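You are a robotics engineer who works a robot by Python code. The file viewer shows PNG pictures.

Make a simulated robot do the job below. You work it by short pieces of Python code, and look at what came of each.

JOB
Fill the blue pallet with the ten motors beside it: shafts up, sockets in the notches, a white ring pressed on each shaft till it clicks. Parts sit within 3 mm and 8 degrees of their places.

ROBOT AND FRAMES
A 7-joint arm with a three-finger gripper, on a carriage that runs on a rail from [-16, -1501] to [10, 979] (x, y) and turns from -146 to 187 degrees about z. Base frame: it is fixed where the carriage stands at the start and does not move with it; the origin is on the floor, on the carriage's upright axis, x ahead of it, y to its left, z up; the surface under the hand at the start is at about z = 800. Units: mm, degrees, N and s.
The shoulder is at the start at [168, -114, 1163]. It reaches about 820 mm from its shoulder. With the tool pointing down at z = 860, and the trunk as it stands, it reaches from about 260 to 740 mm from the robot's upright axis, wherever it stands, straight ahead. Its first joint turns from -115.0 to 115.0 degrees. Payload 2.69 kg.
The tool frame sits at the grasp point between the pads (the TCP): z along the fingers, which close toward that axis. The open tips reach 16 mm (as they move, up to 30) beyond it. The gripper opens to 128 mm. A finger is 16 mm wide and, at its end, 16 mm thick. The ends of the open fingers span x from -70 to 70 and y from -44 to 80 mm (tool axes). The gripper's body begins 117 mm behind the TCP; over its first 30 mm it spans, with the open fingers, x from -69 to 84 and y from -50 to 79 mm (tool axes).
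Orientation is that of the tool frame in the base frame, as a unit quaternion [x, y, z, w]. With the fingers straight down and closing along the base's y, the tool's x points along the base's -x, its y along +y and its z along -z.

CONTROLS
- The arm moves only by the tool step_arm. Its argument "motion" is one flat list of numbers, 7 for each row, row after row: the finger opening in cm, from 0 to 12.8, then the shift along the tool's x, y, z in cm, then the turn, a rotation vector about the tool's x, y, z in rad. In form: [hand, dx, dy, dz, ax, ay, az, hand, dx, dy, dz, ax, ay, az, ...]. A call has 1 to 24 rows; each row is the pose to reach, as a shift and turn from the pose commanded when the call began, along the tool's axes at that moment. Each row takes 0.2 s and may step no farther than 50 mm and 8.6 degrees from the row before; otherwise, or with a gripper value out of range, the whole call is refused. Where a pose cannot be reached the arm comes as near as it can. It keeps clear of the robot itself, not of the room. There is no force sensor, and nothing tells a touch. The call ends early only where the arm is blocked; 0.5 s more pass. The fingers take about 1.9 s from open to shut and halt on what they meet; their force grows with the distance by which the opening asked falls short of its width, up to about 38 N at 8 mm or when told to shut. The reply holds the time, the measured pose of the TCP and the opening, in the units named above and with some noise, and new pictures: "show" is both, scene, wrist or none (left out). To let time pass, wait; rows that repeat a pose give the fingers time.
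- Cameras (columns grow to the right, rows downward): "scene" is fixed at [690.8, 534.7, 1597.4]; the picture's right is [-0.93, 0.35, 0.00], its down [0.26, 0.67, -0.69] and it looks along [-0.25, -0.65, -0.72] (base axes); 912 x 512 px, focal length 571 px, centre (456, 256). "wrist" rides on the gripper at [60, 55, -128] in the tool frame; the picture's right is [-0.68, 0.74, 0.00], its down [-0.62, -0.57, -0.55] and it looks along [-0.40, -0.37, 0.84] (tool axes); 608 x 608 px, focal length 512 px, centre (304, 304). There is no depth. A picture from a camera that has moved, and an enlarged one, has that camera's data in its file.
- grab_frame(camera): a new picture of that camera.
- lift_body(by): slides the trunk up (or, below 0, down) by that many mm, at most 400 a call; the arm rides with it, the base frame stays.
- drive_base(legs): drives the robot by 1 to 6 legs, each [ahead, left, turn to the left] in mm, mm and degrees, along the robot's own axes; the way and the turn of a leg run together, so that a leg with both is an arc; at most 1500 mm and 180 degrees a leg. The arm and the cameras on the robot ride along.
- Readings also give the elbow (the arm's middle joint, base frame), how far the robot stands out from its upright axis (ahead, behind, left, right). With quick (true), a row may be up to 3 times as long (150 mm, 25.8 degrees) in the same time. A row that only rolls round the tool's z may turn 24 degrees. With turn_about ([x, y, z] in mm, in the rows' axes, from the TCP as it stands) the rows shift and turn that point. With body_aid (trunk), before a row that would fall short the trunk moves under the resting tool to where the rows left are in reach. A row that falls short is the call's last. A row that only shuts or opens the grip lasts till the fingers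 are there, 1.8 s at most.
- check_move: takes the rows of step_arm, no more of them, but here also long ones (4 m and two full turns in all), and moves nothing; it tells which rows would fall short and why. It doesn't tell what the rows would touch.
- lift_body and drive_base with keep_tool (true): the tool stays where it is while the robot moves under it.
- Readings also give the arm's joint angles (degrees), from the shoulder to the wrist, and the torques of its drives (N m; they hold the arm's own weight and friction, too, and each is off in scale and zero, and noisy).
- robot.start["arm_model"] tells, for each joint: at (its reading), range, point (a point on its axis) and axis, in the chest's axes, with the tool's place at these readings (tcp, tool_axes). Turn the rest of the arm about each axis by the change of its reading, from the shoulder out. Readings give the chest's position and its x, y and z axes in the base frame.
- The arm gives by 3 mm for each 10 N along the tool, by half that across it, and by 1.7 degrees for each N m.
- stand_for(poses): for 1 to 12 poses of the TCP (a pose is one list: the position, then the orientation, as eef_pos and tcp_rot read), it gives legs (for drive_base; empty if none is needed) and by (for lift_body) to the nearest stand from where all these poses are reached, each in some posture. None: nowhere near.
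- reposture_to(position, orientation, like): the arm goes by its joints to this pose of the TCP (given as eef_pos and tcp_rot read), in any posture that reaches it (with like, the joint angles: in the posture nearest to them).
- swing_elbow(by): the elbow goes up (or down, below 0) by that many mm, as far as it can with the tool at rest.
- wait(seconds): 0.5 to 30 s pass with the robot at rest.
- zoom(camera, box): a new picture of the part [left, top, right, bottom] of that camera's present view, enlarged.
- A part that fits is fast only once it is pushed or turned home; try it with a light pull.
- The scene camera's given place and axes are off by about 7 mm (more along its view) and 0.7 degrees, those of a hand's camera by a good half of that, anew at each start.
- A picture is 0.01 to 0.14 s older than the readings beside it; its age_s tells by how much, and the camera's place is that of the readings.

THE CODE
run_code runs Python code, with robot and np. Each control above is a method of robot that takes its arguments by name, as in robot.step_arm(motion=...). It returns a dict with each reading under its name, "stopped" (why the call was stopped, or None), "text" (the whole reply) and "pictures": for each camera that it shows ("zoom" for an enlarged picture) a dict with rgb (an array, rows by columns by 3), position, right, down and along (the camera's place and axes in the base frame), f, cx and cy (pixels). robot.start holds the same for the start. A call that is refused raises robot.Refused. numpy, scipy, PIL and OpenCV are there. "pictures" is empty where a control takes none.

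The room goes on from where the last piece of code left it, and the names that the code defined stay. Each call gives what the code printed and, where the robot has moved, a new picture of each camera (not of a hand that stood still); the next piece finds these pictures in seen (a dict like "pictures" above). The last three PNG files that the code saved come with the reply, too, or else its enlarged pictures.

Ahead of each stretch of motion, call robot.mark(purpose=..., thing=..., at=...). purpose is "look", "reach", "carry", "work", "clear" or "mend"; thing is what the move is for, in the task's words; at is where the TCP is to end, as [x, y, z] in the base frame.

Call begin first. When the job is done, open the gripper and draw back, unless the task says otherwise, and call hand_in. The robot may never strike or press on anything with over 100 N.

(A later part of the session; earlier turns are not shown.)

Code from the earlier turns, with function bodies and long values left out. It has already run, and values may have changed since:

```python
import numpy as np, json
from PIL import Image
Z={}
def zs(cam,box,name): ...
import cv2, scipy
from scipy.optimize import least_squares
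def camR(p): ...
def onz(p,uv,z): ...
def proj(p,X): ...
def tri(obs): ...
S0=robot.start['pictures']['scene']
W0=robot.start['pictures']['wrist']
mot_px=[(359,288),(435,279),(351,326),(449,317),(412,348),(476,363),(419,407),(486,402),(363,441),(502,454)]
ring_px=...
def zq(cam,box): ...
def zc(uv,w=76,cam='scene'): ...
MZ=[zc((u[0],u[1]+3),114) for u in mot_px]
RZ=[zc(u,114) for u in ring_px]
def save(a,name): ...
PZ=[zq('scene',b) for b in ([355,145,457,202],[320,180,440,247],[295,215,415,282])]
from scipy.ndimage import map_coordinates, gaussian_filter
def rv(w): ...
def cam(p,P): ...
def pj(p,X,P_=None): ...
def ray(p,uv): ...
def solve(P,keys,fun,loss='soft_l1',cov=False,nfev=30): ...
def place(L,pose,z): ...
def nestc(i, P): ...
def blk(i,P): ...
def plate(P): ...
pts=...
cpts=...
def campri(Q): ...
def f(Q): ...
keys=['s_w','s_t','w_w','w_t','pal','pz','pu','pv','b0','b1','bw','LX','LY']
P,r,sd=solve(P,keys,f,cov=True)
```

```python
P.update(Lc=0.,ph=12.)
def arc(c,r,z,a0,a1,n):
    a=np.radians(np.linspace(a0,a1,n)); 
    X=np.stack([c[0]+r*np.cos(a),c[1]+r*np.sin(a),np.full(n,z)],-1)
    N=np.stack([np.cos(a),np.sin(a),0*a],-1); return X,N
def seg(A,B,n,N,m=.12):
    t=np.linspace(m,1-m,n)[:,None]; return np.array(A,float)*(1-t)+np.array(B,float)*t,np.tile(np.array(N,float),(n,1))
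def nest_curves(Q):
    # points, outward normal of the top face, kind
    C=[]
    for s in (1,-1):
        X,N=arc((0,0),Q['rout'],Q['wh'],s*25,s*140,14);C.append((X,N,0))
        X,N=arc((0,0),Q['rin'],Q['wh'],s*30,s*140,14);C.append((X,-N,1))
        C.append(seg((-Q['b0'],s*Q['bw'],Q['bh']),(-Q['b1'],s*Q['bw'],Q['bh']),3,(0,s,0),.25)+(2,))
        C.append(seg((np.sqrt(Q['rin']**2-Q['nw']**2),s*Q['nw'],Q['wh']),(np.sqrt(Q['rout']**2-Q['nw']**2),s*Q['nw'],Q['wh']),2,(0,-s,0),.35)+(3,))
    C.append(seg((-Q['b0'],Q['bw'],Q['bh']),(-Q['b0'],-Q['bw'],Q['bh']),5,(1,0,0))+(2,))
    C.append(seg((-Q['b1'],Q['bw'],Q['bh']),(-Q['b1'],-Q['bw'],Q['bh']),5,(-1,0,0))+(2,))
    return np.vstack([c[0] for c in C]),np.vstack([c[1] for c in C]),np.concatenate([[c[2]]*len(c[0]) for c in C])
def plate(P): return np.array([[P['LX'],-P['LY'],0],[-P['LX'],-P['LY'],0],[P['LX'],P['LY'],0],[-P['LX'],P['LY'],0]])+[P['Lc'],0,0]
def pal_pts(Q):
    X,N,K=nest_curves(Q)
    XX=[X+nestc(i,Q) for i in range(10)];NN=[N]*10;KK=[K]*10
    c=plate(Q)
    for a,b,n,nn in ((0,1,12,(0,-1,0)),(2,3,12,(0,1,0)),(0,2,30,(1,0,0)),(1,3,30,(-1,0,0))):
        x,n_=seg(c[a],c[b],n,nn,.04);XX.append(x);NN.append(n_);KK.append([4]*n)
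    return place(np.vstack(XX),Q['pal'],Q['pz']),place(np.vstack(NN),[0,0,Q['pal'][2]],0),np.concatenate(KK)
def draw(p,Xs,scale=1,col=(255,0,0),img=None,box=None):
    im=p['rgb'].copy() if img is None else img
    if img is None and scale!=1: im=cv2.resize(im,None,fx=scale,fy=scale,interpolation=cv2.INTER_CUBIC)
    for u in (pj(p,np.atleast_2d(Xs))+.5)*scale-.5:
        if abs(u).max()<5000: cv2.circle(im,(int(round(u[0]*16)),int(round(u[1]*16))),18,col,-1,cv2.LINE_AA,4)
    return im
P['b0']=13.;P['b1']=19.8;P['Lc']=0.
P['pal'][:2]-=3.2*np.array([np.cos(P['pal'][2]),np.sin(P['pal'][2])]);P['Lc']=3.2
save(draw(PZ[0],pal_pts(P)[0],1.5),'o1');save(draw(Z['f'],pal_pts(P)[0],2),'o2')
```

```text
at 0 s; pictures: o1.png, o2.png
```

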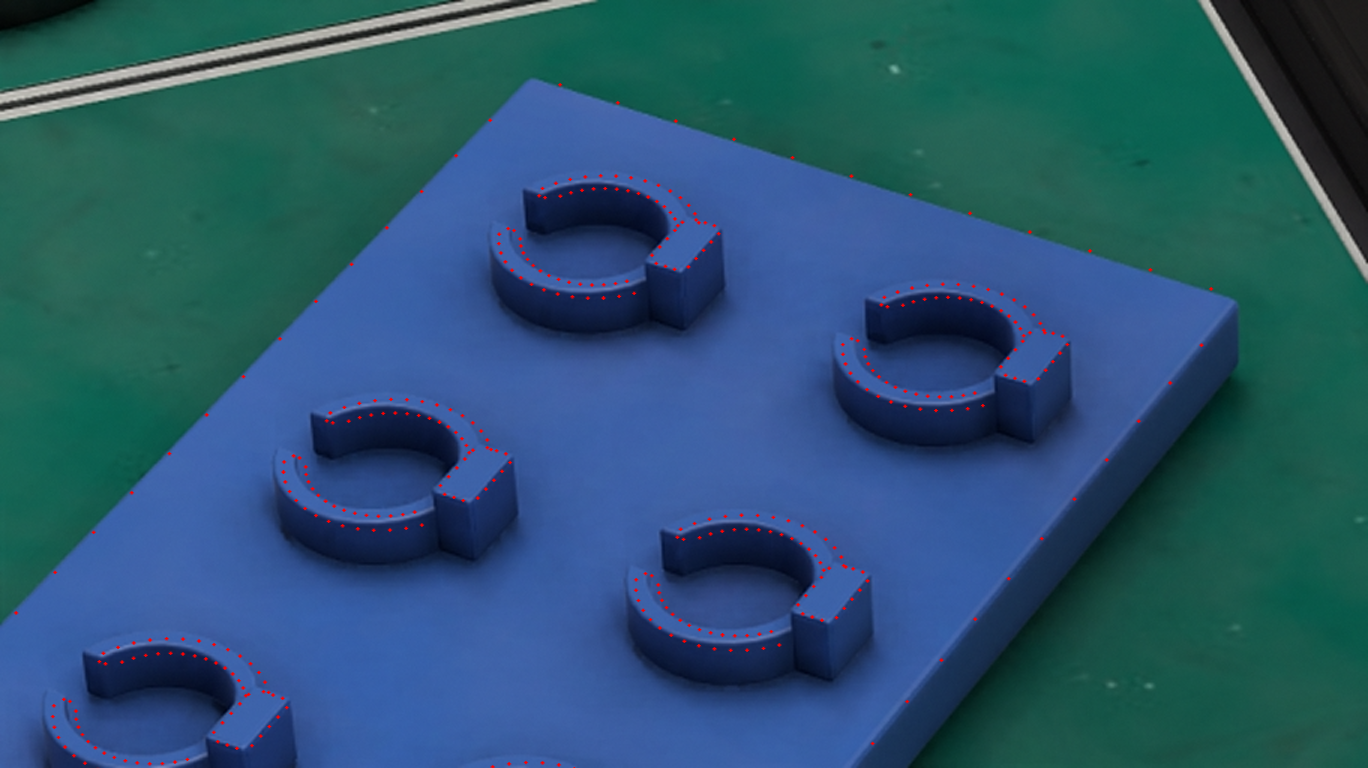

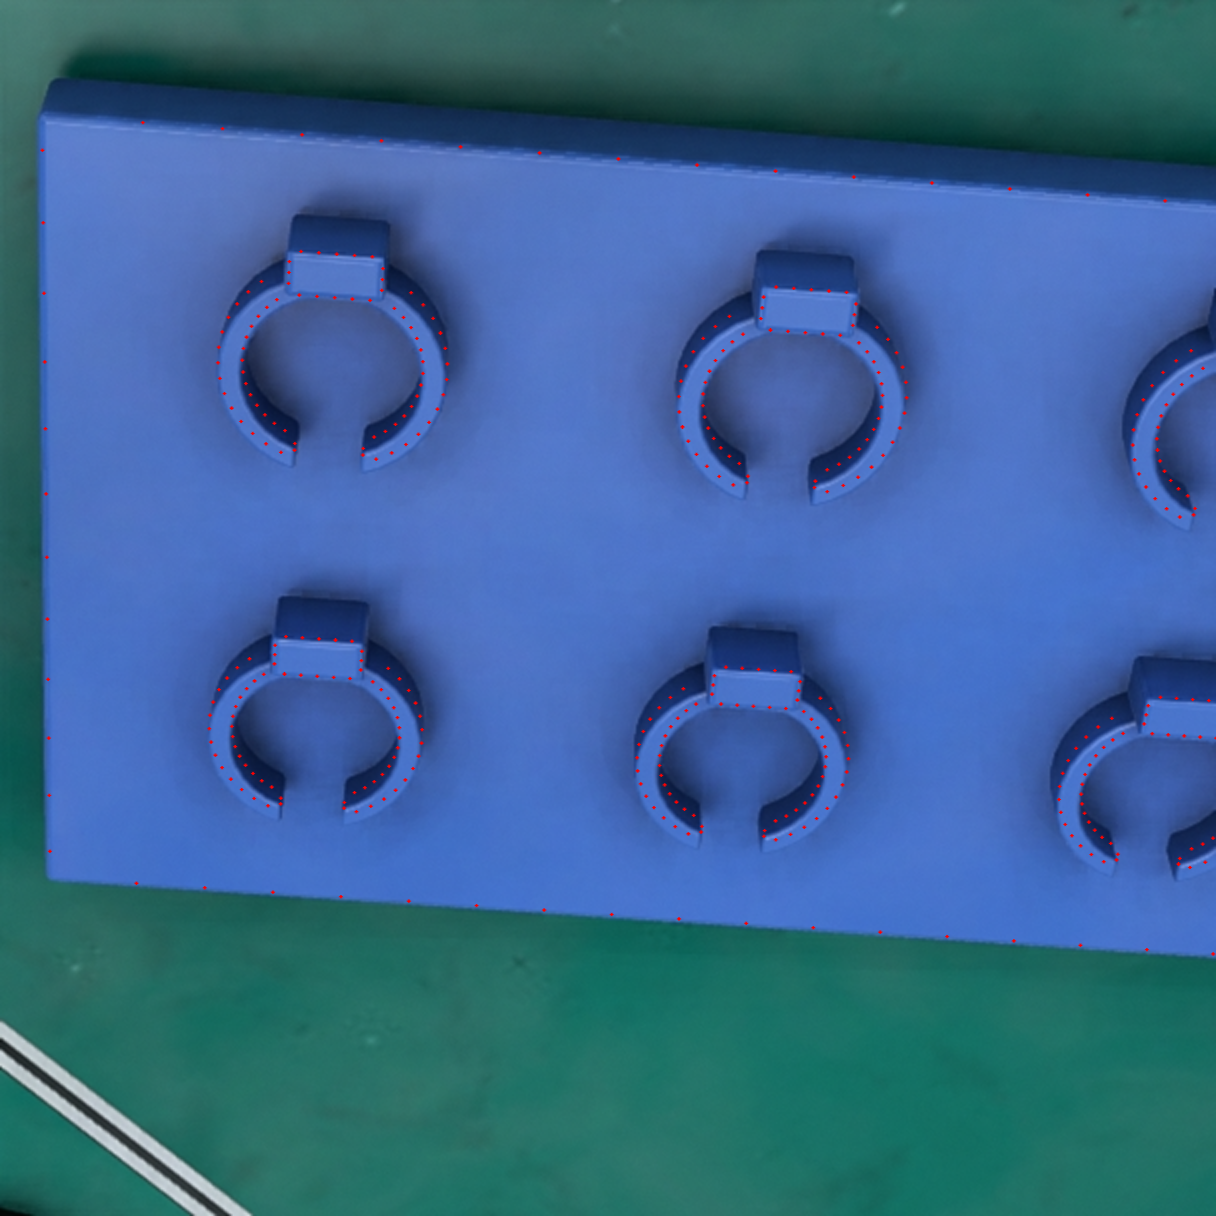

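```python
def gray(p,ch='y',s=0.8):
    k='g'+ch+str(s)
    if k not in p:
        a=p['rgb'].astype(np.float32)
        g={'y':lambda:a.mean(2),'r':lambda:a[...,0],'b':lambda:a[...,2],'g':lambda:a[...,1],'bg':lambda:a[...,2]-a[...,1]}[ch]()
        p[k]=gaussian_filter(g,s)
    return p[k]
def measure(p,X,N,rng,ch='y',thr=3.,ok=None,T=None,mask=None):
    """edge where intensity falls along N; returns idx, uv, n"""
    if T is None: T=np.cross([0,0,1.],N)
    u=pj(p,X);t=pj(p,X+.1*T)-u;t/=np.linalg.norm(t,axis=1)[:,None]+1e-12
    n=np.stack([t[:,1],-t[:,0]],-1); sg=np.sign(((pj(p,X+.1*N)-u)*n).sum(1)); n*=sg[:,None]
    H,W=p['rgb'].shape[:2]
    R,o=cam(p,P)
    v=(u[:,0]>rng+3)&(u[:,0]<W-rng-4)&(u[:,1]>rng+3)&(u[:,1]<H-rng-4)&(((X-o)@R[2])>20)
    if ok is not None: v&=ok
    if mask is not None:
        ui=np.clip(u,0,[W-1,H-1]).astype(int); v&=~mask[ui[:,1],ui[:,0]]
    idx=np.where(v)[0]
    if len(idx)==0: return idx,u[idx],n[idx]
    s=np.arange(-rng-.5,rng+.51,.25);g=gray(p,ch)
    pr=0
    for dt in (-1,0,1):
        q=u[idx,None]+s[None,:,None]*n[idx,None]+dt*t[idx,None]
        pr=pr+map_coordinates(g,[q[...,1],q[...,0]],order=1)/3
    d=-(pr[:,4:]-pr[:,:-4]);sc=s[2:-2]
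    j=d.argmax(1);m=d.max(1);good=(j>0)&(j<len(sc)-1)&(m>thr)
    w=np.clip(d-0.6*m[:,None],0,None)*(abs(sc[None]-sc[j][:,None])<2.1)
    off=(w*sc).sum(1)/(w.sum(1)+1e-9)
    return idx[good],(u[idx]+off[:,None]*n[idx])[good],n[idx][good]
def pal_all(Q):
    X,N,K=pal_pts(Q)
    h=np.select([K<=1,K==2,K==3,K==4],[Q['wh'],Q['bh'],Q['wh'],Q['pz']-Q['tz']])
    Xb=X.copy();Xb[:,2]-=h
    return np.vstack([X,Xb]),np.vstack([N,-N]),np.r_[K,K+10]
def pal_obs(p,rng,mask=None,foot=True,nests=None):
    X,N,K=pal_all(P);R,o=cam(p,P);V=o-X;V/=np.linalg.norm(V,axis=1)[:,None]
    face=(V*N).sum(1)*np.where(K>=10,-1,1)
    ok=(face>0.15)&(K!=14)&(K!=13)&(K!=4)
    if not foot: ok&=K<10
    n1=(len(X)//2-84)//10
    ni=np.tile(np.r_[np.repeat(np.arange(10),n1),[-1]*84],2)
    if nests is not None: ok&=np.isin(ni,nests)
    a=measure(p,X,N,rng,'y',3.,ok,mask=mask)
    b=measure(p,X,N,rng,'b',8.,(K==4)&(face<-0.02),mask=mask)
    return tuple(np.concatenate([x,y]) for x,y in zip(a,b))
P['tz']=P['pz']-12;P['wh']=9.3;P['bh']=12.
pics=PZ+[Z['f'],Z['i']]
for rng in (5,3,2):
    O=[(p,)+pal_obs(p,rng) for p in pics]
    def f(Q):
        X=pal_all(Q)[0]
        return np.concatenate([campri(Q)]+[((pj(p,X[i],Q)-u)*n).sum(1)/0.5 for p,i,u,n in O])
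    keys=['s_w','s_t','w_w','w_t','pal','pz','pu','pv','b0','b1','bw','bh','LX','LY','Lc','rin','rout','wh','nw']
    P,r,sd=solve(P,keys,f,cov=True)
    print(len(r.fun),np.median(abs(r.fun)),r.fun.std())
for k in keys: print(k,P[k],sd[k])
X=pal_all(P)[0]
save(draw(PZ[0],X[O[0][1]],1.5),'o1');save(draw(Z['f'],X[O[3][1]],2),'o2')
```

```text
code8:15: RuntimeWarning: invalid value encountered in sqrt
  C.append(seg((np.sqrt(Q['rin']**2-Q['nw']**2),s*Q['nw'],Q['wh']),(np.sqrt(Q['rout']**2-Q['nw']**2),s*Q['nw'],Q['wh']),2,(0,-s,0),.35)+(3,))
1459 0.3612066794160762 1.7714583534259234
code7:31: RuntimeWarning: invalid value encountered in sqrt
  C=np.linalg.pinv(r.jac.T@r.jac); sd=un(np.sqrt(np.diag(C))); return Q,r,{k:sd[k] for k in keys}
1384 0.2957419005061708 0.5959449034928689
1188 0.27841452423295504 0.45688986481911625
s_w [ 0.003 -0.011  0.004] [0.    0.003 0.003]
s_t [3.187 3.216 1.747] [4.356 4.153 7.467]
w_w [-0.004  0.003 -0.001] [0.001 0.002 0.004]
w_t [-0.194  1.608 -0.214] [2.969 3.253 3.599]
pal [ 507.092 -345.192   -0.827] [3.717 3.633 0.004]
pz 815.8602119163539 5.246578571447976
pu 66.71060632381497 0.5863016692483918
pv 64.64610548074201 0.56994048380019
b0 -1648150970.3900626 3.192104946484125e-13
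b1 21.563098194681793 0.1954293622560592
bw 7115263.308230986 3.8054324471871024e-11
bh 12.37629885844492 0.13936545697179187
LX 2337.982794509115 0.3059516297953328
LY 534.9624088383134 0.0005722730181499173
Lc -2268.6669107289836 0.30595158021735663
rin 13.135680041449888 0.11757618253722084
rout 16.4180644072143 0.14594327395995665
wh 8.496176851646235 0.07639096206960506
nw 4.989367559770692 0.05720884131790438
at 0 s; pictures: o1.png, o2.png
```

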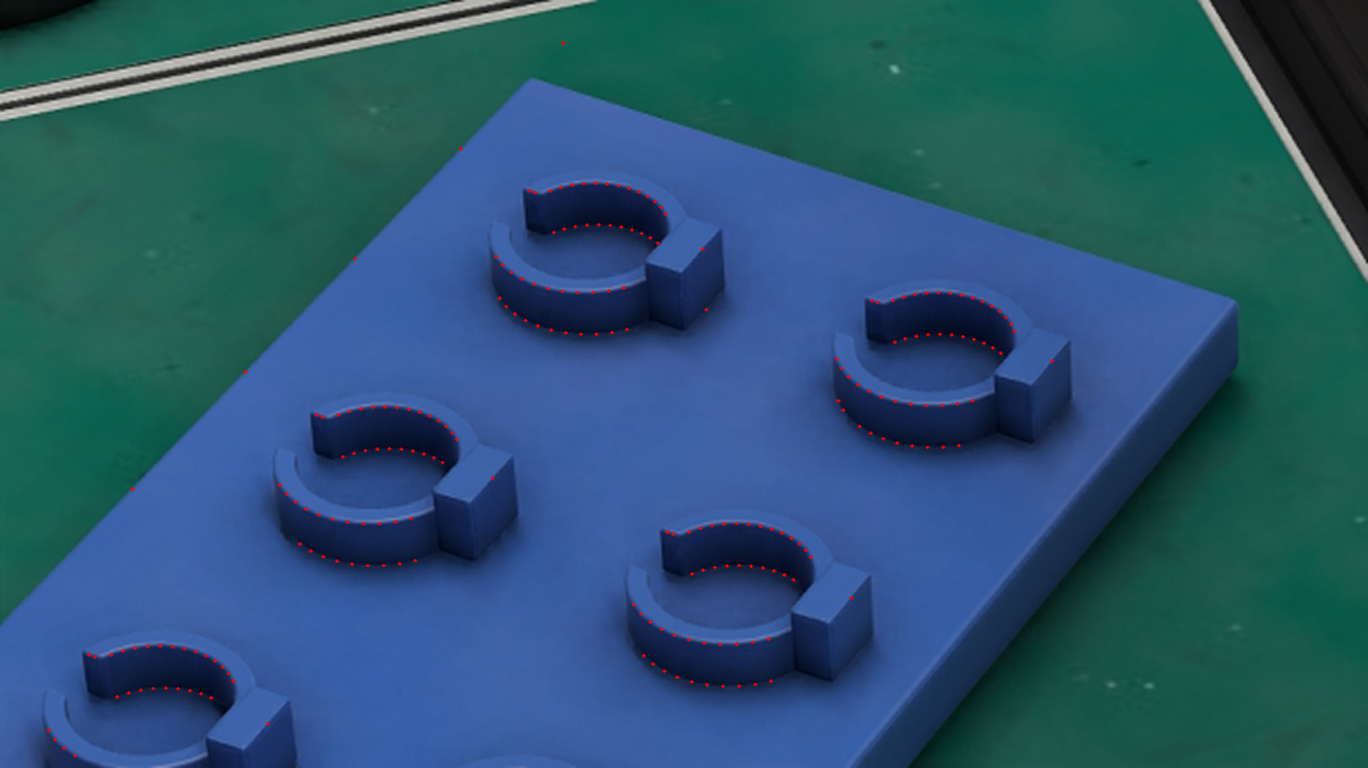

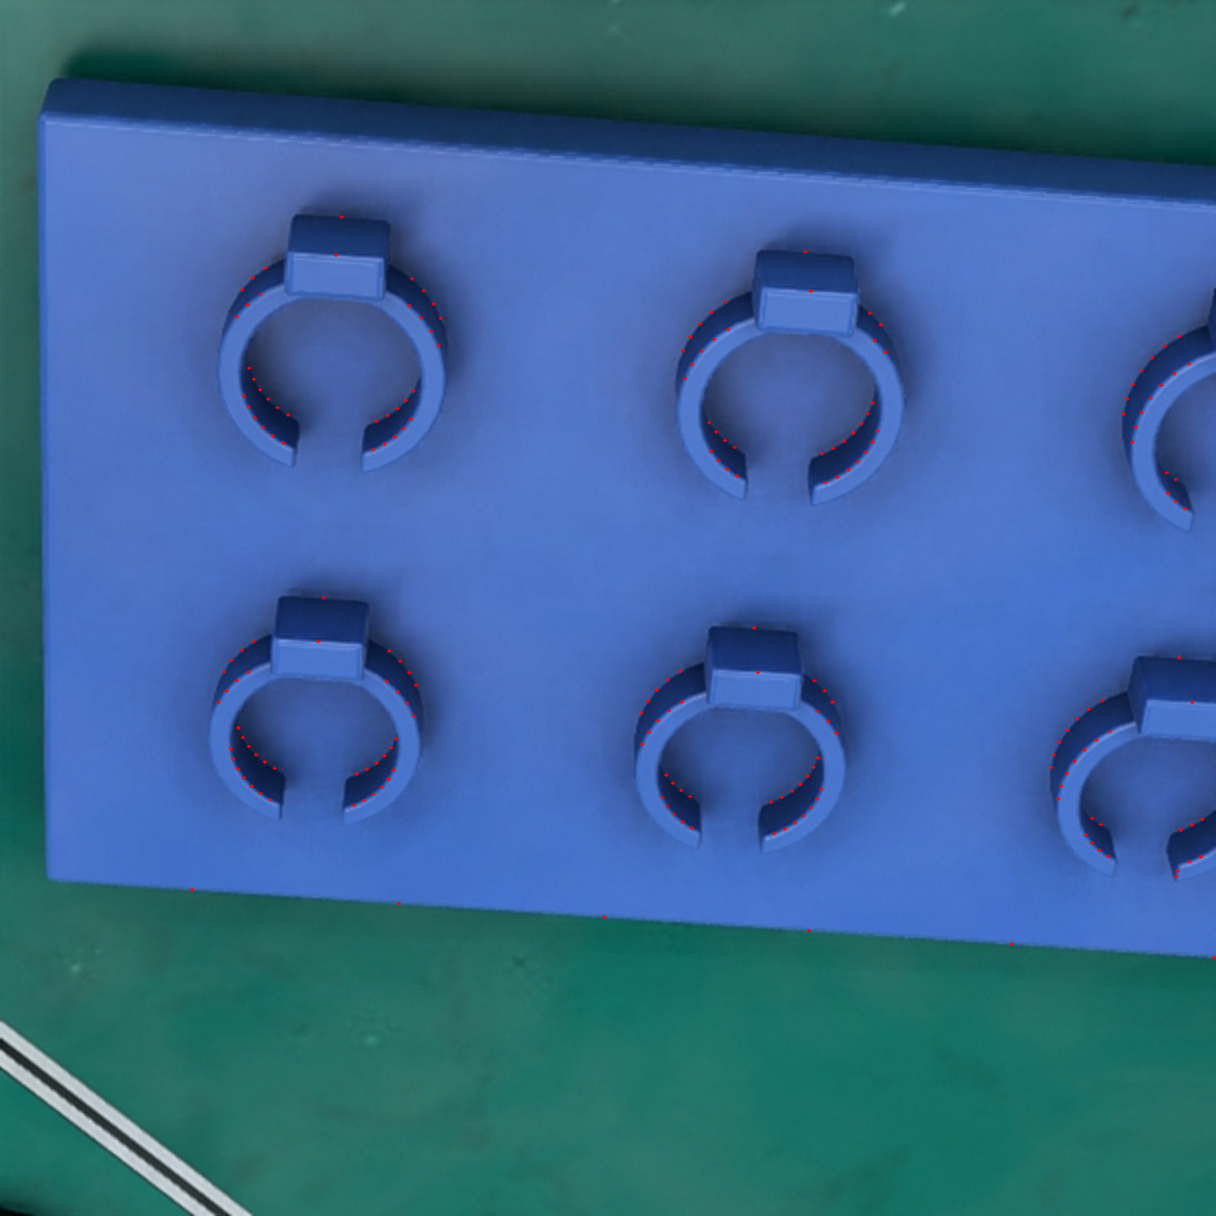

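```python
_solve=solve
def solve(P,keys,fun,cov=False,nfev=25,loss='soft_l1'):
    P0=dict(P)
    def g(Q): return np.concatenate([fun(Q)]+[np.atleast_1d(Q[k]-P0[k])/30. for k in keys])
    return _solve(P,keys,g,loss=loss,cov=cov,nfev=nfev)
P.update(b0=14.5,bw=6.6,LX=67.5,LY=175.7,Lc=1.5)
mp=[[(53,135),(240,94),(135,63)],[(371,92),(539,151),(469,72)],[(790,50),(704,203),(778,110)],[(1035,50),(1062,205),(1010,106)],[(1267,85),(1447,163),(1333,129)],
[(190,345),(106,508),(112,386)],[(508,335),(393,514),(412,381)],[(653,376),(857,461),(739,430)],[(1147,351),(952,495),(1019,367)],[(1317,316),(1389,538),(1311,414)]]
P.update(mh=36.,ey=22.,sx=9.,sh=10.,R=18.,er=1.6,eo=3.8,et=1.5,hr=1.,tr=2.5)
MP=[]
for i in range(10):
    u=np.array(mp[i],float)-[300*(i%5),300*(i//5)]+[306,106]
    a,b,c=[onz(MZ[i],x,P['tz']+h) for x,h in zip(u,(36,36,46))]
    m=(a+b)/2;d=m-c;th=np.arctan2(d[1],d[0])
    if np.cross(d,a-m)[2]<0: u=u[[1,0,2]]
    MP.append(u);P['m%d'%i]=np.array([m[0],m[1],th])
def mfeat(Q): return np.array([[0,Q['ey'],-Q['et']/2],[0,-Q['ey'],-Q['et']/2],[-Q['sx'],0,Q['sh']]])
def f(Q): return np.concatenate([(pj(MZ[i],place(mfeat(Q),Q['m%d'%i],Q['tz']+Q['mh']),Q)-MP[i]).ravel() for i in range(10)])
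keys=['m%d'%i for i in range(10)]+['ey','sx','sh']
P,r,sd=solve(P,keys,f,cov=True)
for k in keys: print(k,P[k],sd[k])
print(r.fun.round(1))
def mot_curves(Q):
    C=[]
    for a0 in (-72,108): C.append(arc((0,0),Q['R'],0,a0,a0+144,26)+(0,))
    for s in (1,-1):
        C.append(arc((0,s*Q['ey']),Q['eo'],0,s*90-90,s*90+90,9)+(1,))
        X,N=arc((0,s*Q['ey']),Q['er'],0,0,330,12);C.append((X,-N,2))
    X,N=arc((-Q['sx'],0),Q['hr'],Q['sh'],0,330,12);C.append((X,-N,3))
    C.append(arc((-Q['sx'],0),Q['tr'],Q['sh'],0,330,12)+(4,))
    return np.vstack([c[0] for c in C]),np.vstack([c[1] for c in C]),np.concatenate([[c[2]]*len(c[0]) for c in C])
def mpts(Q,i,z=None):
    X,N,K=mot_curves(Q);m=Q['m%d'%i]
    return place(X,m,Q['tz']+Q['mh'] if z is None else z),place(N,[0,0,m[2]],0),K
def crop(im,u,h,s=1):
    x,y=int(u[0]*s),int(u[1]*s);h=int(h*s)
    im=cv2.copyMakeBorder(im,h,h,h,h,cv2.BORDER_CONSTANT);x=np.clip(x,0,im.shape[1]-2*h);y=np.clip(y,0,im.shape[0]-2*h);return im[y:y+2*h,x:x+2*h]
save(np.hstack([crop(draw(MZ[i],mpts(P,i)[0],2.5),(456,256),150,2.5) for i in (0,8)]),'o1')
```

```text
m0 [ 605.867 -123.634    1.505] [0.136 0.184 0.01 ]
m1 [474.718 -94.696   0.78 ] [0.148 0.19  0.01 ]
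m2 [638.923 -45.874  -0.68 ] [0.122 0.16  0.007]
m3 [482.841  -6.667   2.921] [0.129 0.162 0.007]
m4 [557.53   30.285  -2.403] [0.139 0.147 0.008]
m5 [474.942  91.526   2.341] [0.121 0.137 0.007]
m6 [580.739 131.597   2.283] [0.109 0.129 0.007]
m7 [485.305 157.873  -2.375] [0.124 0.125 0.007]
m8 [670.296 153.467   1.916] [0.102 0.116 0.006]
m9 [496.844 239.872   3.025] [0.107 0.104 0.006]
ey 20.40969049261457 0.04826523295260196
sx 7.947872495655619 0.08394366743999467
sh 7.640308081173594 0.14076044112385733
[-0.3  0.1 -0.1  0.3  0.5 -0.4 -0.5 -0.   0.1  0.5  0.4 -0.4 -0.2  0.1 -0.1 -0.4  0.3  0.2 -0.1 -0.1  0.1  0.5  0.  -0.3 -0.3 -0.2 -0.4  0.1  1.
  0.1 -0.2  0.2 -0.  -0.3  0.2  0.1 -0.2  0.3  0.2 -0.4 -0.   0.  -0.6 -0.4  0.2  0.2  0.3  0.2 -0.1 -0.1 -0.2  0.   0.3  0.1 -0.  -0.1 -0.1 -0.
  0.1  0.2 -0.  -0.  -0.  -0.  -0.   0.  -0.  -0.   0.  -0.  -0.  -0.  -0.  -0.  -0.  -0.  -0.  -0.  -0.  -0.  -0.  -0.  -0.  -0.   0.  -0.  -0.
 -0.  -0.  -0.  -0.1 -0.  -0.1]
at 0 s; pictures: o1.png
```

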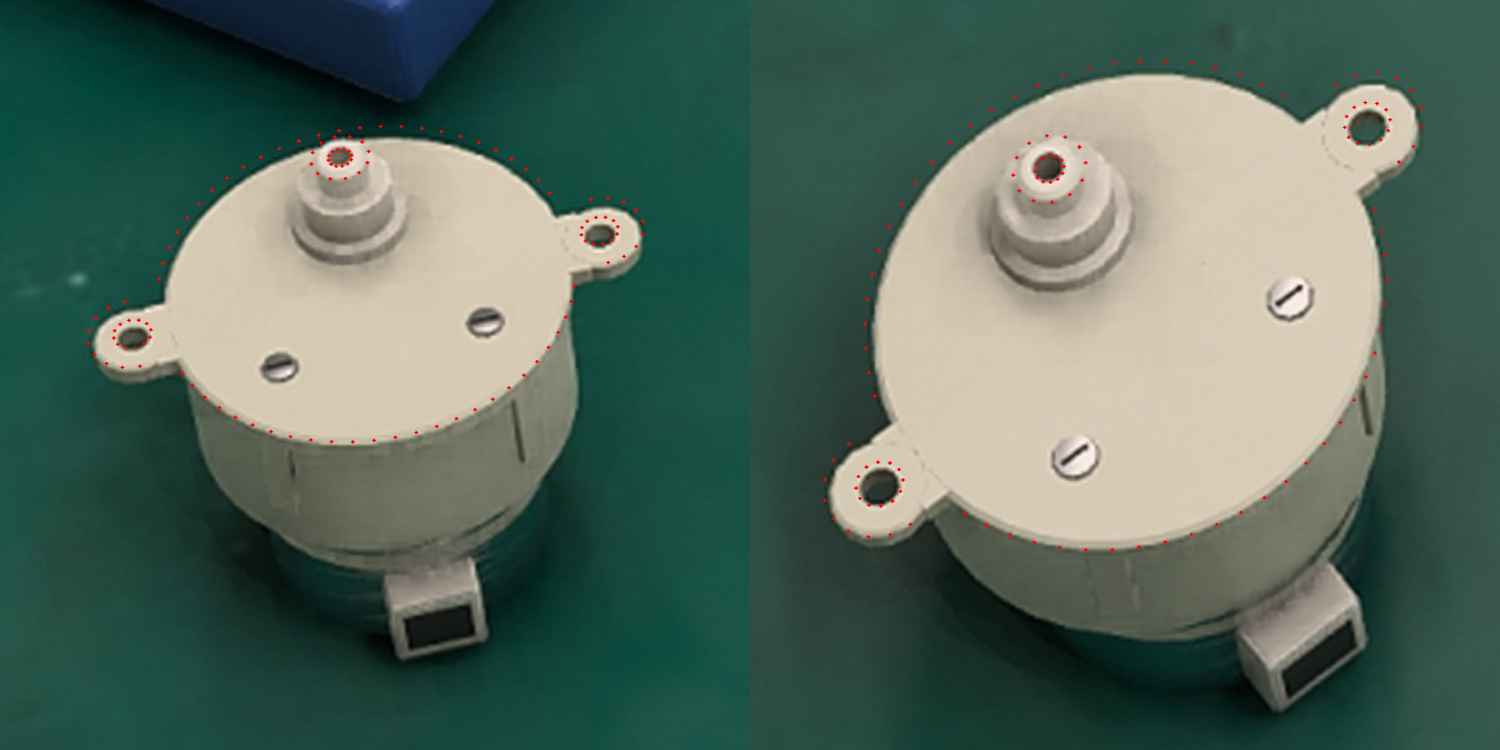

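```python
P.update(R=17.4,er=1.4,eo=3.5,et=1.2,gh=17.,hr=1.,tr=2.3,sh=8.,rz=-0.3)
def mot_curves(Q):
    C=[]
    for z,k in ((0,0),(Q['rz'],5),(-Q['gh'],10)):
        for a0 in (-72,108): C.append(arc((0,0),Q['R'],z,a0,a0+144,26)+(k,))
    for s in (1,-1):
        for z,k in ((0,0),(-Q['et'],10)):
            C.append(arc((0,s*Q['ey']),Q['eo'],z,s*90-90,s*90+90,9)+(1+k,))
            X,N=arc((0,s*Q['ey']),Q['er'],z,0,330,12);C.append((X,-N,2+k))
    X,N=arc((-Q['sx'],0),Q['hr'],Q['sh'],0,330,12);C.append((X,-N,3))
    return np.vstack([c[0] for c in C]),np.vstack([c[1] for c in C]),np.concatenate([[c[2]]*len(c[0]) for c in C])
def mot_obs(p,X,N,K,rng,mask=None,low=True):
    R,o=cam(p,P);V=o-X;V/=np.linalg.norm(V,axis=1)[:,None];face=(V*N).sum(1)
    ok=(np.isin(K,(0,1,2))&(face<-0.02))|(np.isin(K,(11,12))&(face>0.02))|(K==3)
    if low: ok|=(K==10)&(face>0.1)
    a=measure(p,X,N,rng,'r',12.,ok,mask=mask)
    b=measure(p,X,N,rng,'r',5.,(K==5)&(face>0.15),mask=mask)
    return tuple(np.concatenate([x,y]) for x,y in zip(a,b))
for rng in (6,3,2):
    OM=[(MZ[i],i)+mot_obs(MZ[i],*mpts(P,i),rng) for i in range(10)]
    def f(Q): return np.concatenate([((pj(p,mpts(Q,m)[0][i],Q)-u)*n).sum(1)/0.5 for p,m,i,u,n in OM])
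    keys=['m%d'%i for i in range(10)]+['ey','sx','sh','R','er','eo','et','gh','hr','rz']
    P,r,sd=solve(P,keys,f,cov=True)
    print(len(r.fun),np.median(abs(r.fun)),r.fun.std())
for k in keys: print(k,P[k],sd[k])
def side(Q,i,prof,sock):
    L=[arc((c,0),r,z,0,355,60)[0] for c,r,z in prof]
    x0,x1,w,z0,z1=sock
    L.append(np.array([[x,y,z] for x in (x0,x1) for y in (-w,w) for z in (z0,z1)]))
    return place(np.vstack(L),Q['m%d'%i],Q['tz']+Q['mh'])
prof=[(0,12.4,-33),(0,12.4,-21)];sock=(12,19.5,4,-28,-22)
save(np.hstack([crop(draw(MZ[i],side(P,i,prof,sock),2.5,(255,255,0),draw(MZ[i],mpts(P,i)[0][OM[i][2]],2.5)),(456,256),150,2.5) for i in (0,5)]),'o1')
def bright(a,g=.55): return (255*(a/255.)**g).astype(np.uint8)
B=[zc((mot_px[i][0],mot_px[i][1]+3),76) for i in (0,1)]
for b in B:b['cam']='s'
save(np.hstack([cv2.resize(bright(b['rgb'][30:500,250:660]),None,fx=1.8,fy=1.8,interpolation=cv2.INTER_CUBIC) for b in B]),'o2')
```

```text
1207 0.4003354755467824 2.145244532294398
1186 0.3807123176481503 1.0781094959546802
1162 0.3535367749530184 0.8231465466812087
m0 [ 605.949 -122.857    1.505] [0.02  0.027 0.002]
m1 [475.03  -94.037   0.777] [0.021 0.028 0.002]
m2 [639.134 -45.24   -0.679] [0.017 0.025 0.001]
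m3 [483.11   -6.003   2.918] [0.018 0.024 0.001]
m4 [557.832  30.977  -2.406] [0.018 0.023 0.001]
m5 [475.264  92.169   2.338] [0.017 0.021 0.001]
m6 [580.89  132.131   2.283] [0.016 0.019 0.001]
m7 [485.565 158.365  -2.372] [0.017 0.018 0.001]
m8 [670.357 153.876   1.914] [0.016 0.018 0.001]
m9 [497.087 240.205   3.027] [0.015 0.018 0.001]
ey 20.36850474546304 0.010862884792298057
sx 7.959217001350885 0.014954678285585174
sh 8.676434071556521 0.03117436457422059
R 17.38567465555586 0.010605754864408345
er 1.265473571511496 0.011742279610635486
eo 3.4515649938025375 0.014447300142143986
et -0.21501371421966917 0.044687003509121526
gh 13.894974088409686 0.052774611468012454
hr 1.0116955362366873 0.009802638791306677
rz -0.29514859101352325 0.04363117828545101
at 0 s; pictures: o1.png, o2.png
```

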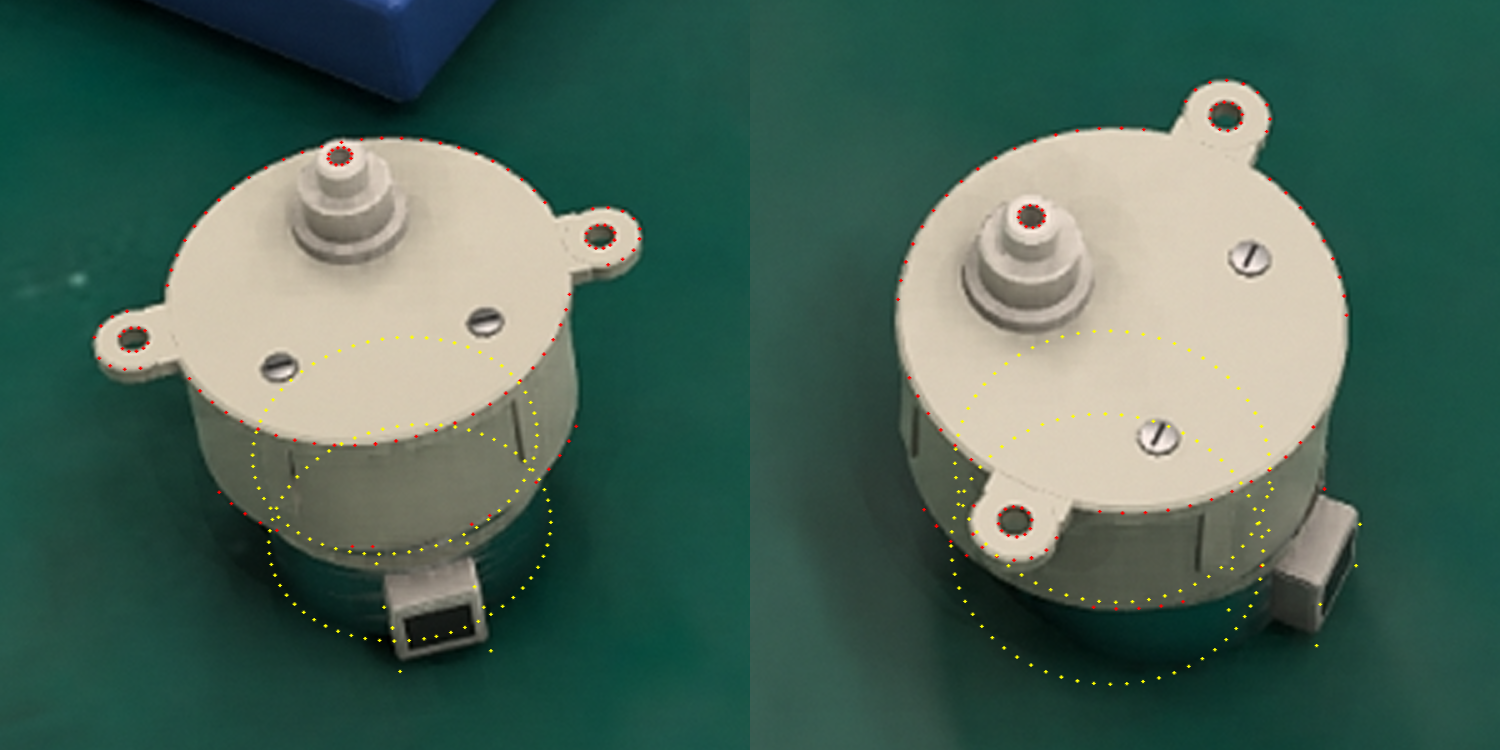

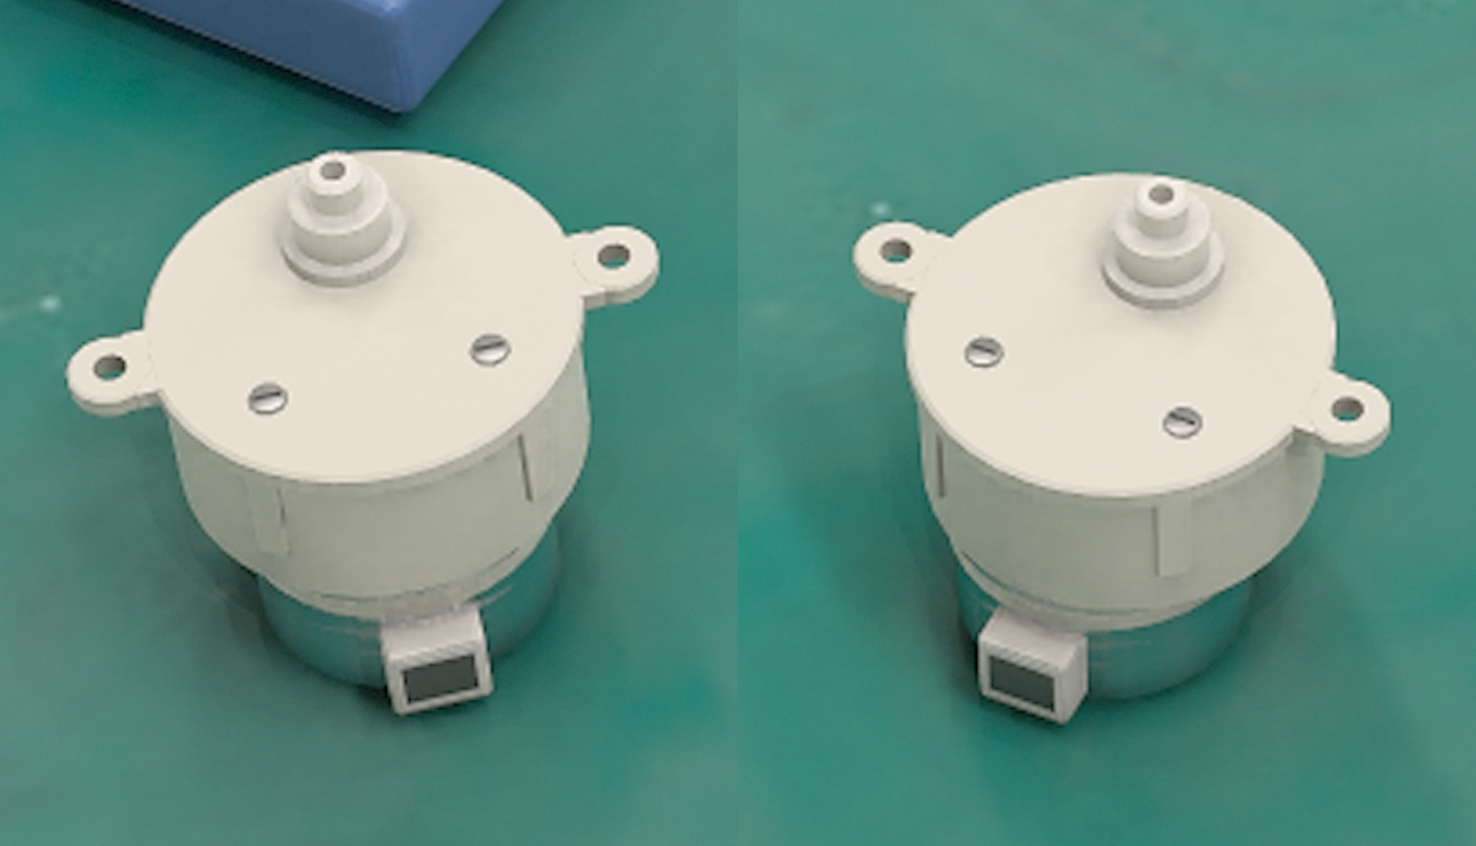

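```python
MB=[zc((u[0],u[1]+3),96) for u in mot_px]
for b in MB:b['cam']='s'
def enh(a,lo=10,hi=110): return (np.clip((a.astype(float)-lo)/(hi-lo),0,1)**.8*255).astype(np.uint8)
def tile(i,X=None,s=1.5):
    b=MB[i];c=pj(b,[*P['m%d'%i][:2],P['tz']+20])
    im=cv2.resize(enh(b['rgb']),None,fx=s,fy=s,interpolation=cv2.INTER_CUBIC)
    if X is not None: im=draw(b,X,s,(255,0,0),im)
    return crop(im,c,150,s)
save(np.vstack([np.hstack([tile(i) for i in r]) for r in ((0,1,2),(3,4,5),(6,8,9))]),'o1')
```

```text
at 0 s; pictures: o1.png
```

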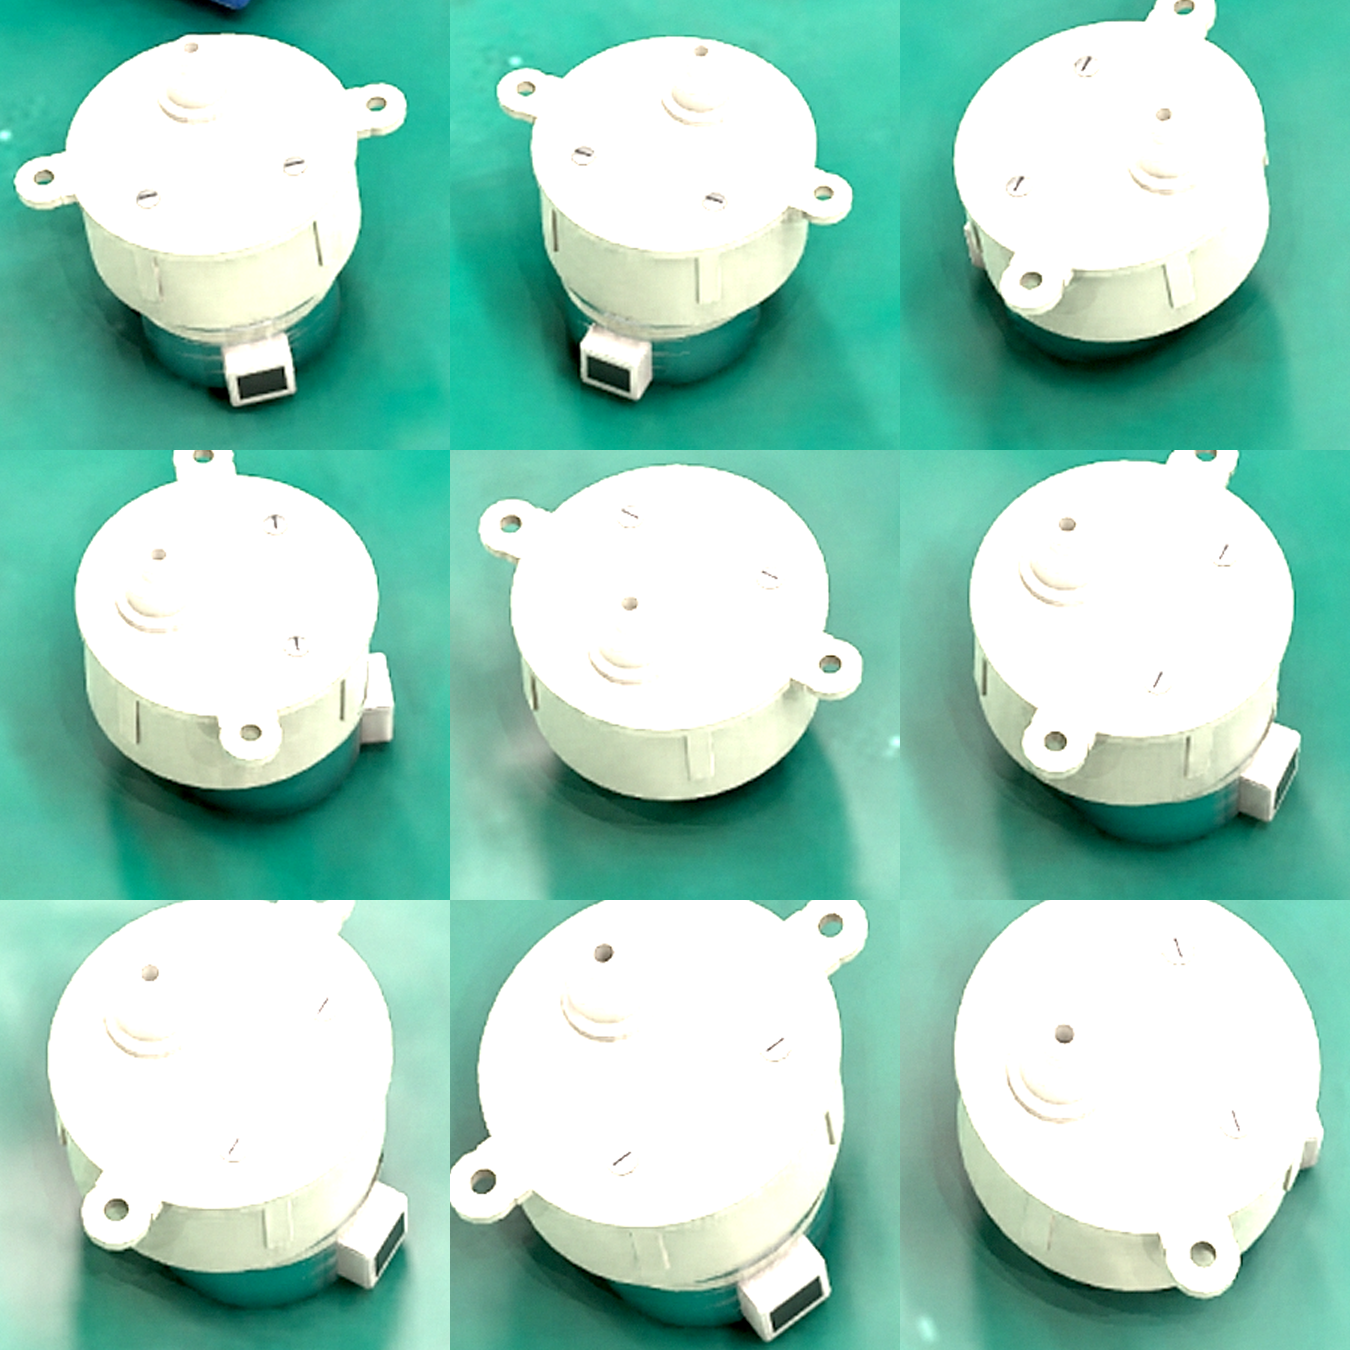

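```python
order=[0,1,2,3,4,5,6,8,9]
def untile(i,uv):
    k=order.index(i);c=pj(MB[i],[*P['m%d'%i][:2],P['tz']+20])
    u=np.array(uv,float)-[450*(k%3),450*(k//3)]+[int(c[0]*1.5)-225,int(c[1]*1.5)-225]
    return (u+.5)/1.5-.5
cb={0:[(160,366),(185,381),(210,388),(315,362),(335,335)],1:[(665,383),(700,380),(735,363),(757,335)],2:[(1030,345),(1060,358),(1100,364),(1140,355)],3:[(210,803),(250,816),(300,808),(340,783),(357,750)],5:[(1090,822),(1130,840),(1170,843),(1210,830)],6:[(190,1282),(230,1302),(270,1307),(320,1290)],8:[(615,1297),(650,1318),(700,1327),(738,1320)]}
cb={i:untile(i,v) for i,v in cb.items()}
sk={0:[(229,373),(293,363),(296,395),(231,406)],1:[(583,352),(639,366),(636,402),(583,386)],5:[(1274,781),(1301,739),(1298,777),(1272,823)],6:[(374,1253),(410,1207),(407,1245),(372,1290)],8:[(761,1311),(828,1264),(832,1297),(767,1343)]}
sk={i:untile(i,v) for i,v in sk.items()}
P.update(co=3.,cr=12.,cz=-31.,kx=20.,kw=4.,k0=-22.,k1=-28.)
def f(Q):
    r=[];zt=Q['tz']+Q['mh']
    for i,U in cb.items():
        c=place([Q['co'],0,Q['cz']],Q['m%d'%i],zt)
        r+=[(np.linalg.norm(onz(MB[i],u,c[2])-c)-Q['cr'])/.25 for u in U]
    for i,U in sk.items():
        X=place([[Q['kx'],-Q['kw'],Q['k0']],[Q['kx'],Q['kw'],Q['k0']],[Q['kx'],Q['kw'],Q['k1']],[Q['kx'],-Q['kw'],Q['k1']]],Q['m%d'%i],zt)
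        r+=list((pj(MB[i],X)-U).ravel())
    return np.array(r)
keys=['co','cr','cz','kx','kw','k0','k1']
P,r,sd=solve(P,keys,f,cov=True)
for k in keys: print(k,P[k],sd[k])
print(r.fun.round(1))
save(np.vstack([np.hstack([tile(i,side(P,i,[(P['co'],P['cr'],P['cz'])],(P['kx'],P['kx'],P['kw'],P['k0'],P['k1']))) for i in r]) for r in ((0,1,2),(3,4,5),(6,8,9))]),'o1')
```

```text
co 4.034191597579043 0.14196190359855904
cr 12.17423027409494 0.28348431648592354
cz -27.85413237880532 0.4668169021138056
kx 19.44428814371558 0.07916021815272598
kw 3.6482655729216757 0.06985806438264447
k0 -20.339498866548087 0.2071435401383397
k1 -27.295854227595566 0.1698011645712151
[ 1.5  0.9  0.7  1.8  0.9 -1.2  0.8  1.6  1.5  0.5 -0.2  0.6  0.2 -1.7 -0.2 -1.1 -0.8 -1.4 -0.4 -0.2 -0.2 -1.3 -1.5 -0.8  0.2 -0.5  1.4  0.3 -0.1
 -0.5  0.2  0.1 -2.9 -2.2 -0.9  0.4  3.   2.1 -1.5 -2.9 -3.5  0.5 -0.8  0.5 -0.6 -1.6  0.1  5.4 -0.6 -1.3 -0.8 -3.9 -0.6  0.1 -1.7  3.1 -2.2 -4.4
  0.6 -8.   0.6  0.   1.1  1.4 -2.7  1.7 -1.   0.3  1.7  0.5  0.   0.   0.1 -0.  -0.   0.1  0. ]
at 0 s; pictures: o1.png
```

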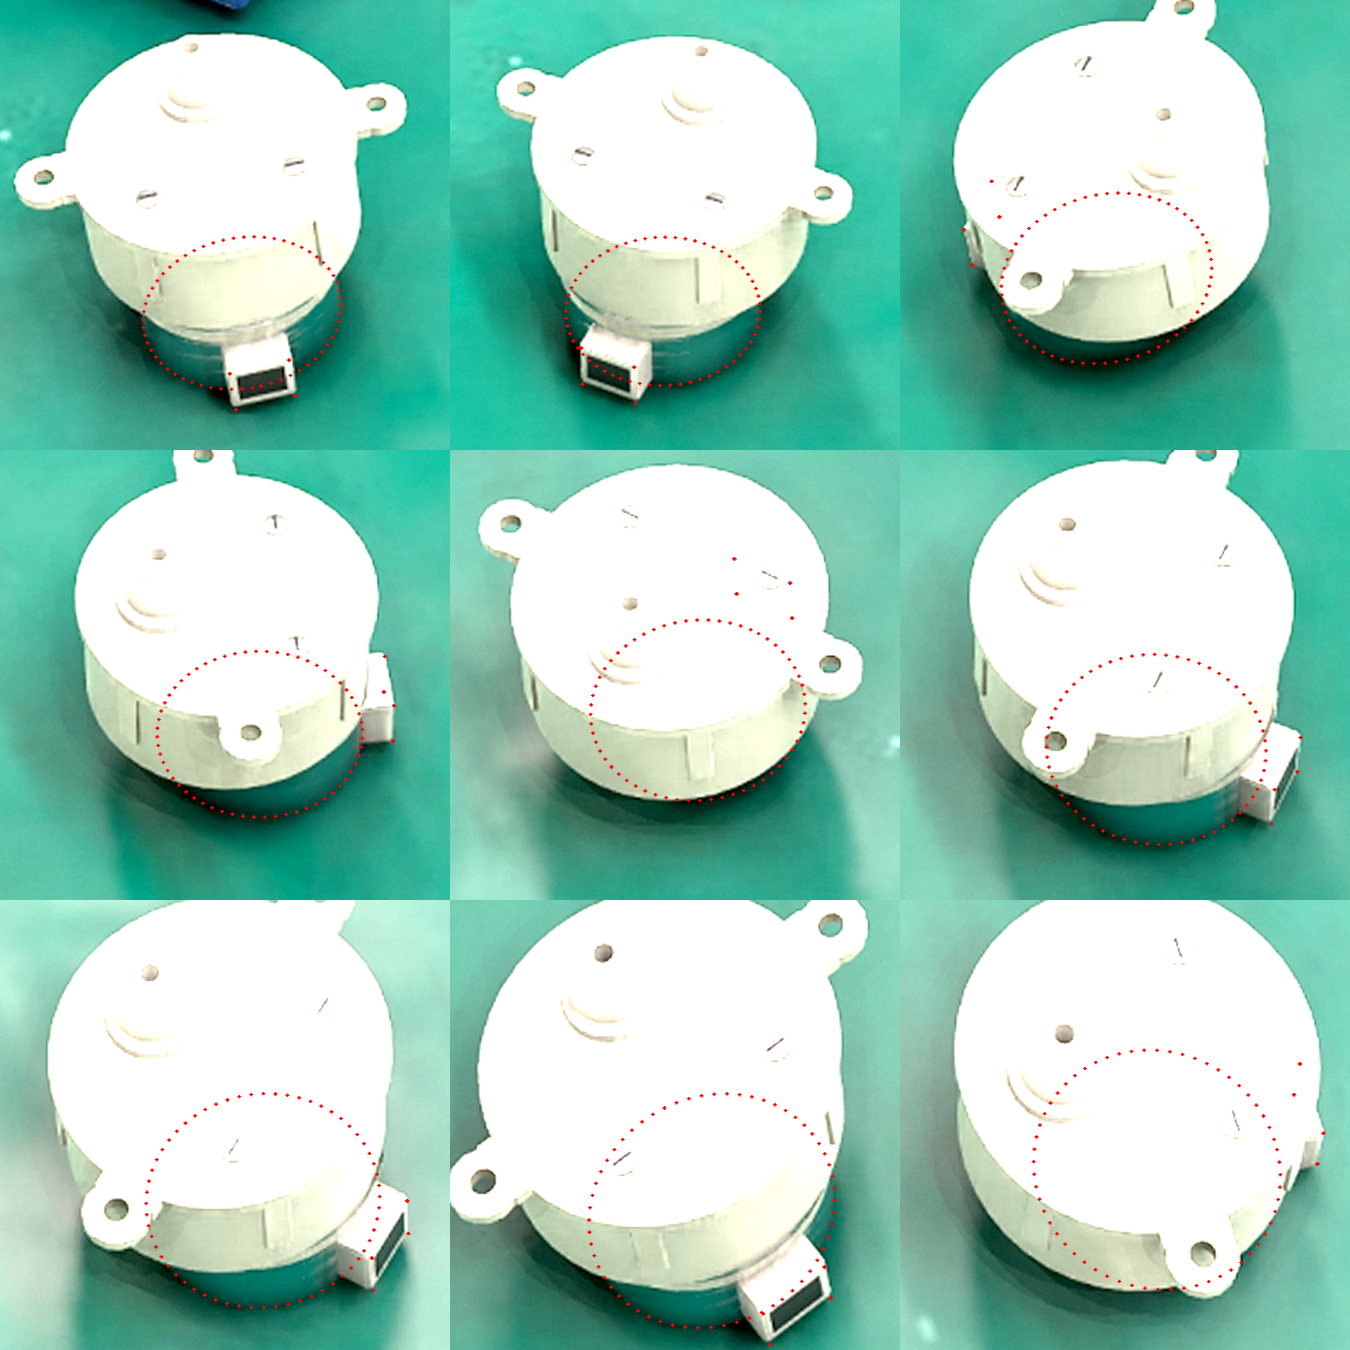

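```python
P['mh']=28.; 
for i in range(10):
    m=P['m%d'%i]; X=np.array([m[0],m[1],P['tz']+36]); P['m%d'%i][:2]=onz(S0,pj(S0,X),P['tz']+28)[:2]
def Rt(psi):
    c,s=np.cos(np.radians(psi)),np.sin(np.radians(psi))
    return np.array([[c,-s,0],[s,c,0],[0,0,1]])@np.diag([-1.,1,-1])
cmd=dict(p=np.array([312.5,-295.2,1091.7]),psi=0.,g=128.)
def rows_of(W,c=None):
    c=c or cmd; out=[]
    for x,y,z,psi,g in W:
        d=Rt(c['psi']).T@(np.array([x,y,z])-c['p'])/10
        out+=[g/10,*d,0.,0.,-np.radians(psi-c['psi'])]
    return [float(round(v,5)) for v in out]
def nestw(i,Q=None):
    Q=Q or P; return place(nestc(i,Q),Q['pal'],Q['pz'])
print([nestw(i).round(1) for i in range(10)])
for name,W in [('m1',[(475,-94,900,14.5,50),(475,-94,845,14.5,50)]),('n0',[(*nestw(0)[:2],860,-77,50)]),('n4',[(*nestw(4)[:2],860,-77,50)]),('m8',[(670,150,845,80,50)]),('m8b',[(670,150,845,140,50)]),('r7',[(318,110,828,0,20)]),('r4',[(343,-10,828,0,20)])]:
    r=robot.check_move(motion=rows_of(W));print(name,r['text'])
```

```text
[array([ 430.7, -459.3,  815.9]), array([ 479.9, -414.1,  815.9]), array([ 529. , -369. ,  815.9]), array([ 578.1, -323.8,  815.9]), array([ 627.2, -278.7,  815.9]), array([ 387. , -411.7,  815.9]), array([ 436.1, -366.5,  815.9]), array([ 485.2, -321.4,  815.9]), array([ 534.3, -276.2,  815.9]), array([ 583.4, -231.1,  815.9])]
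m1 every row is in reach
n0 every row is in reach
n4 every row is in reach
m8 every row is in reach
m8b every row is in reach
r7 every row is in reach
r4 every row is in reach
at 0 s; pictures: scene, wrist
```

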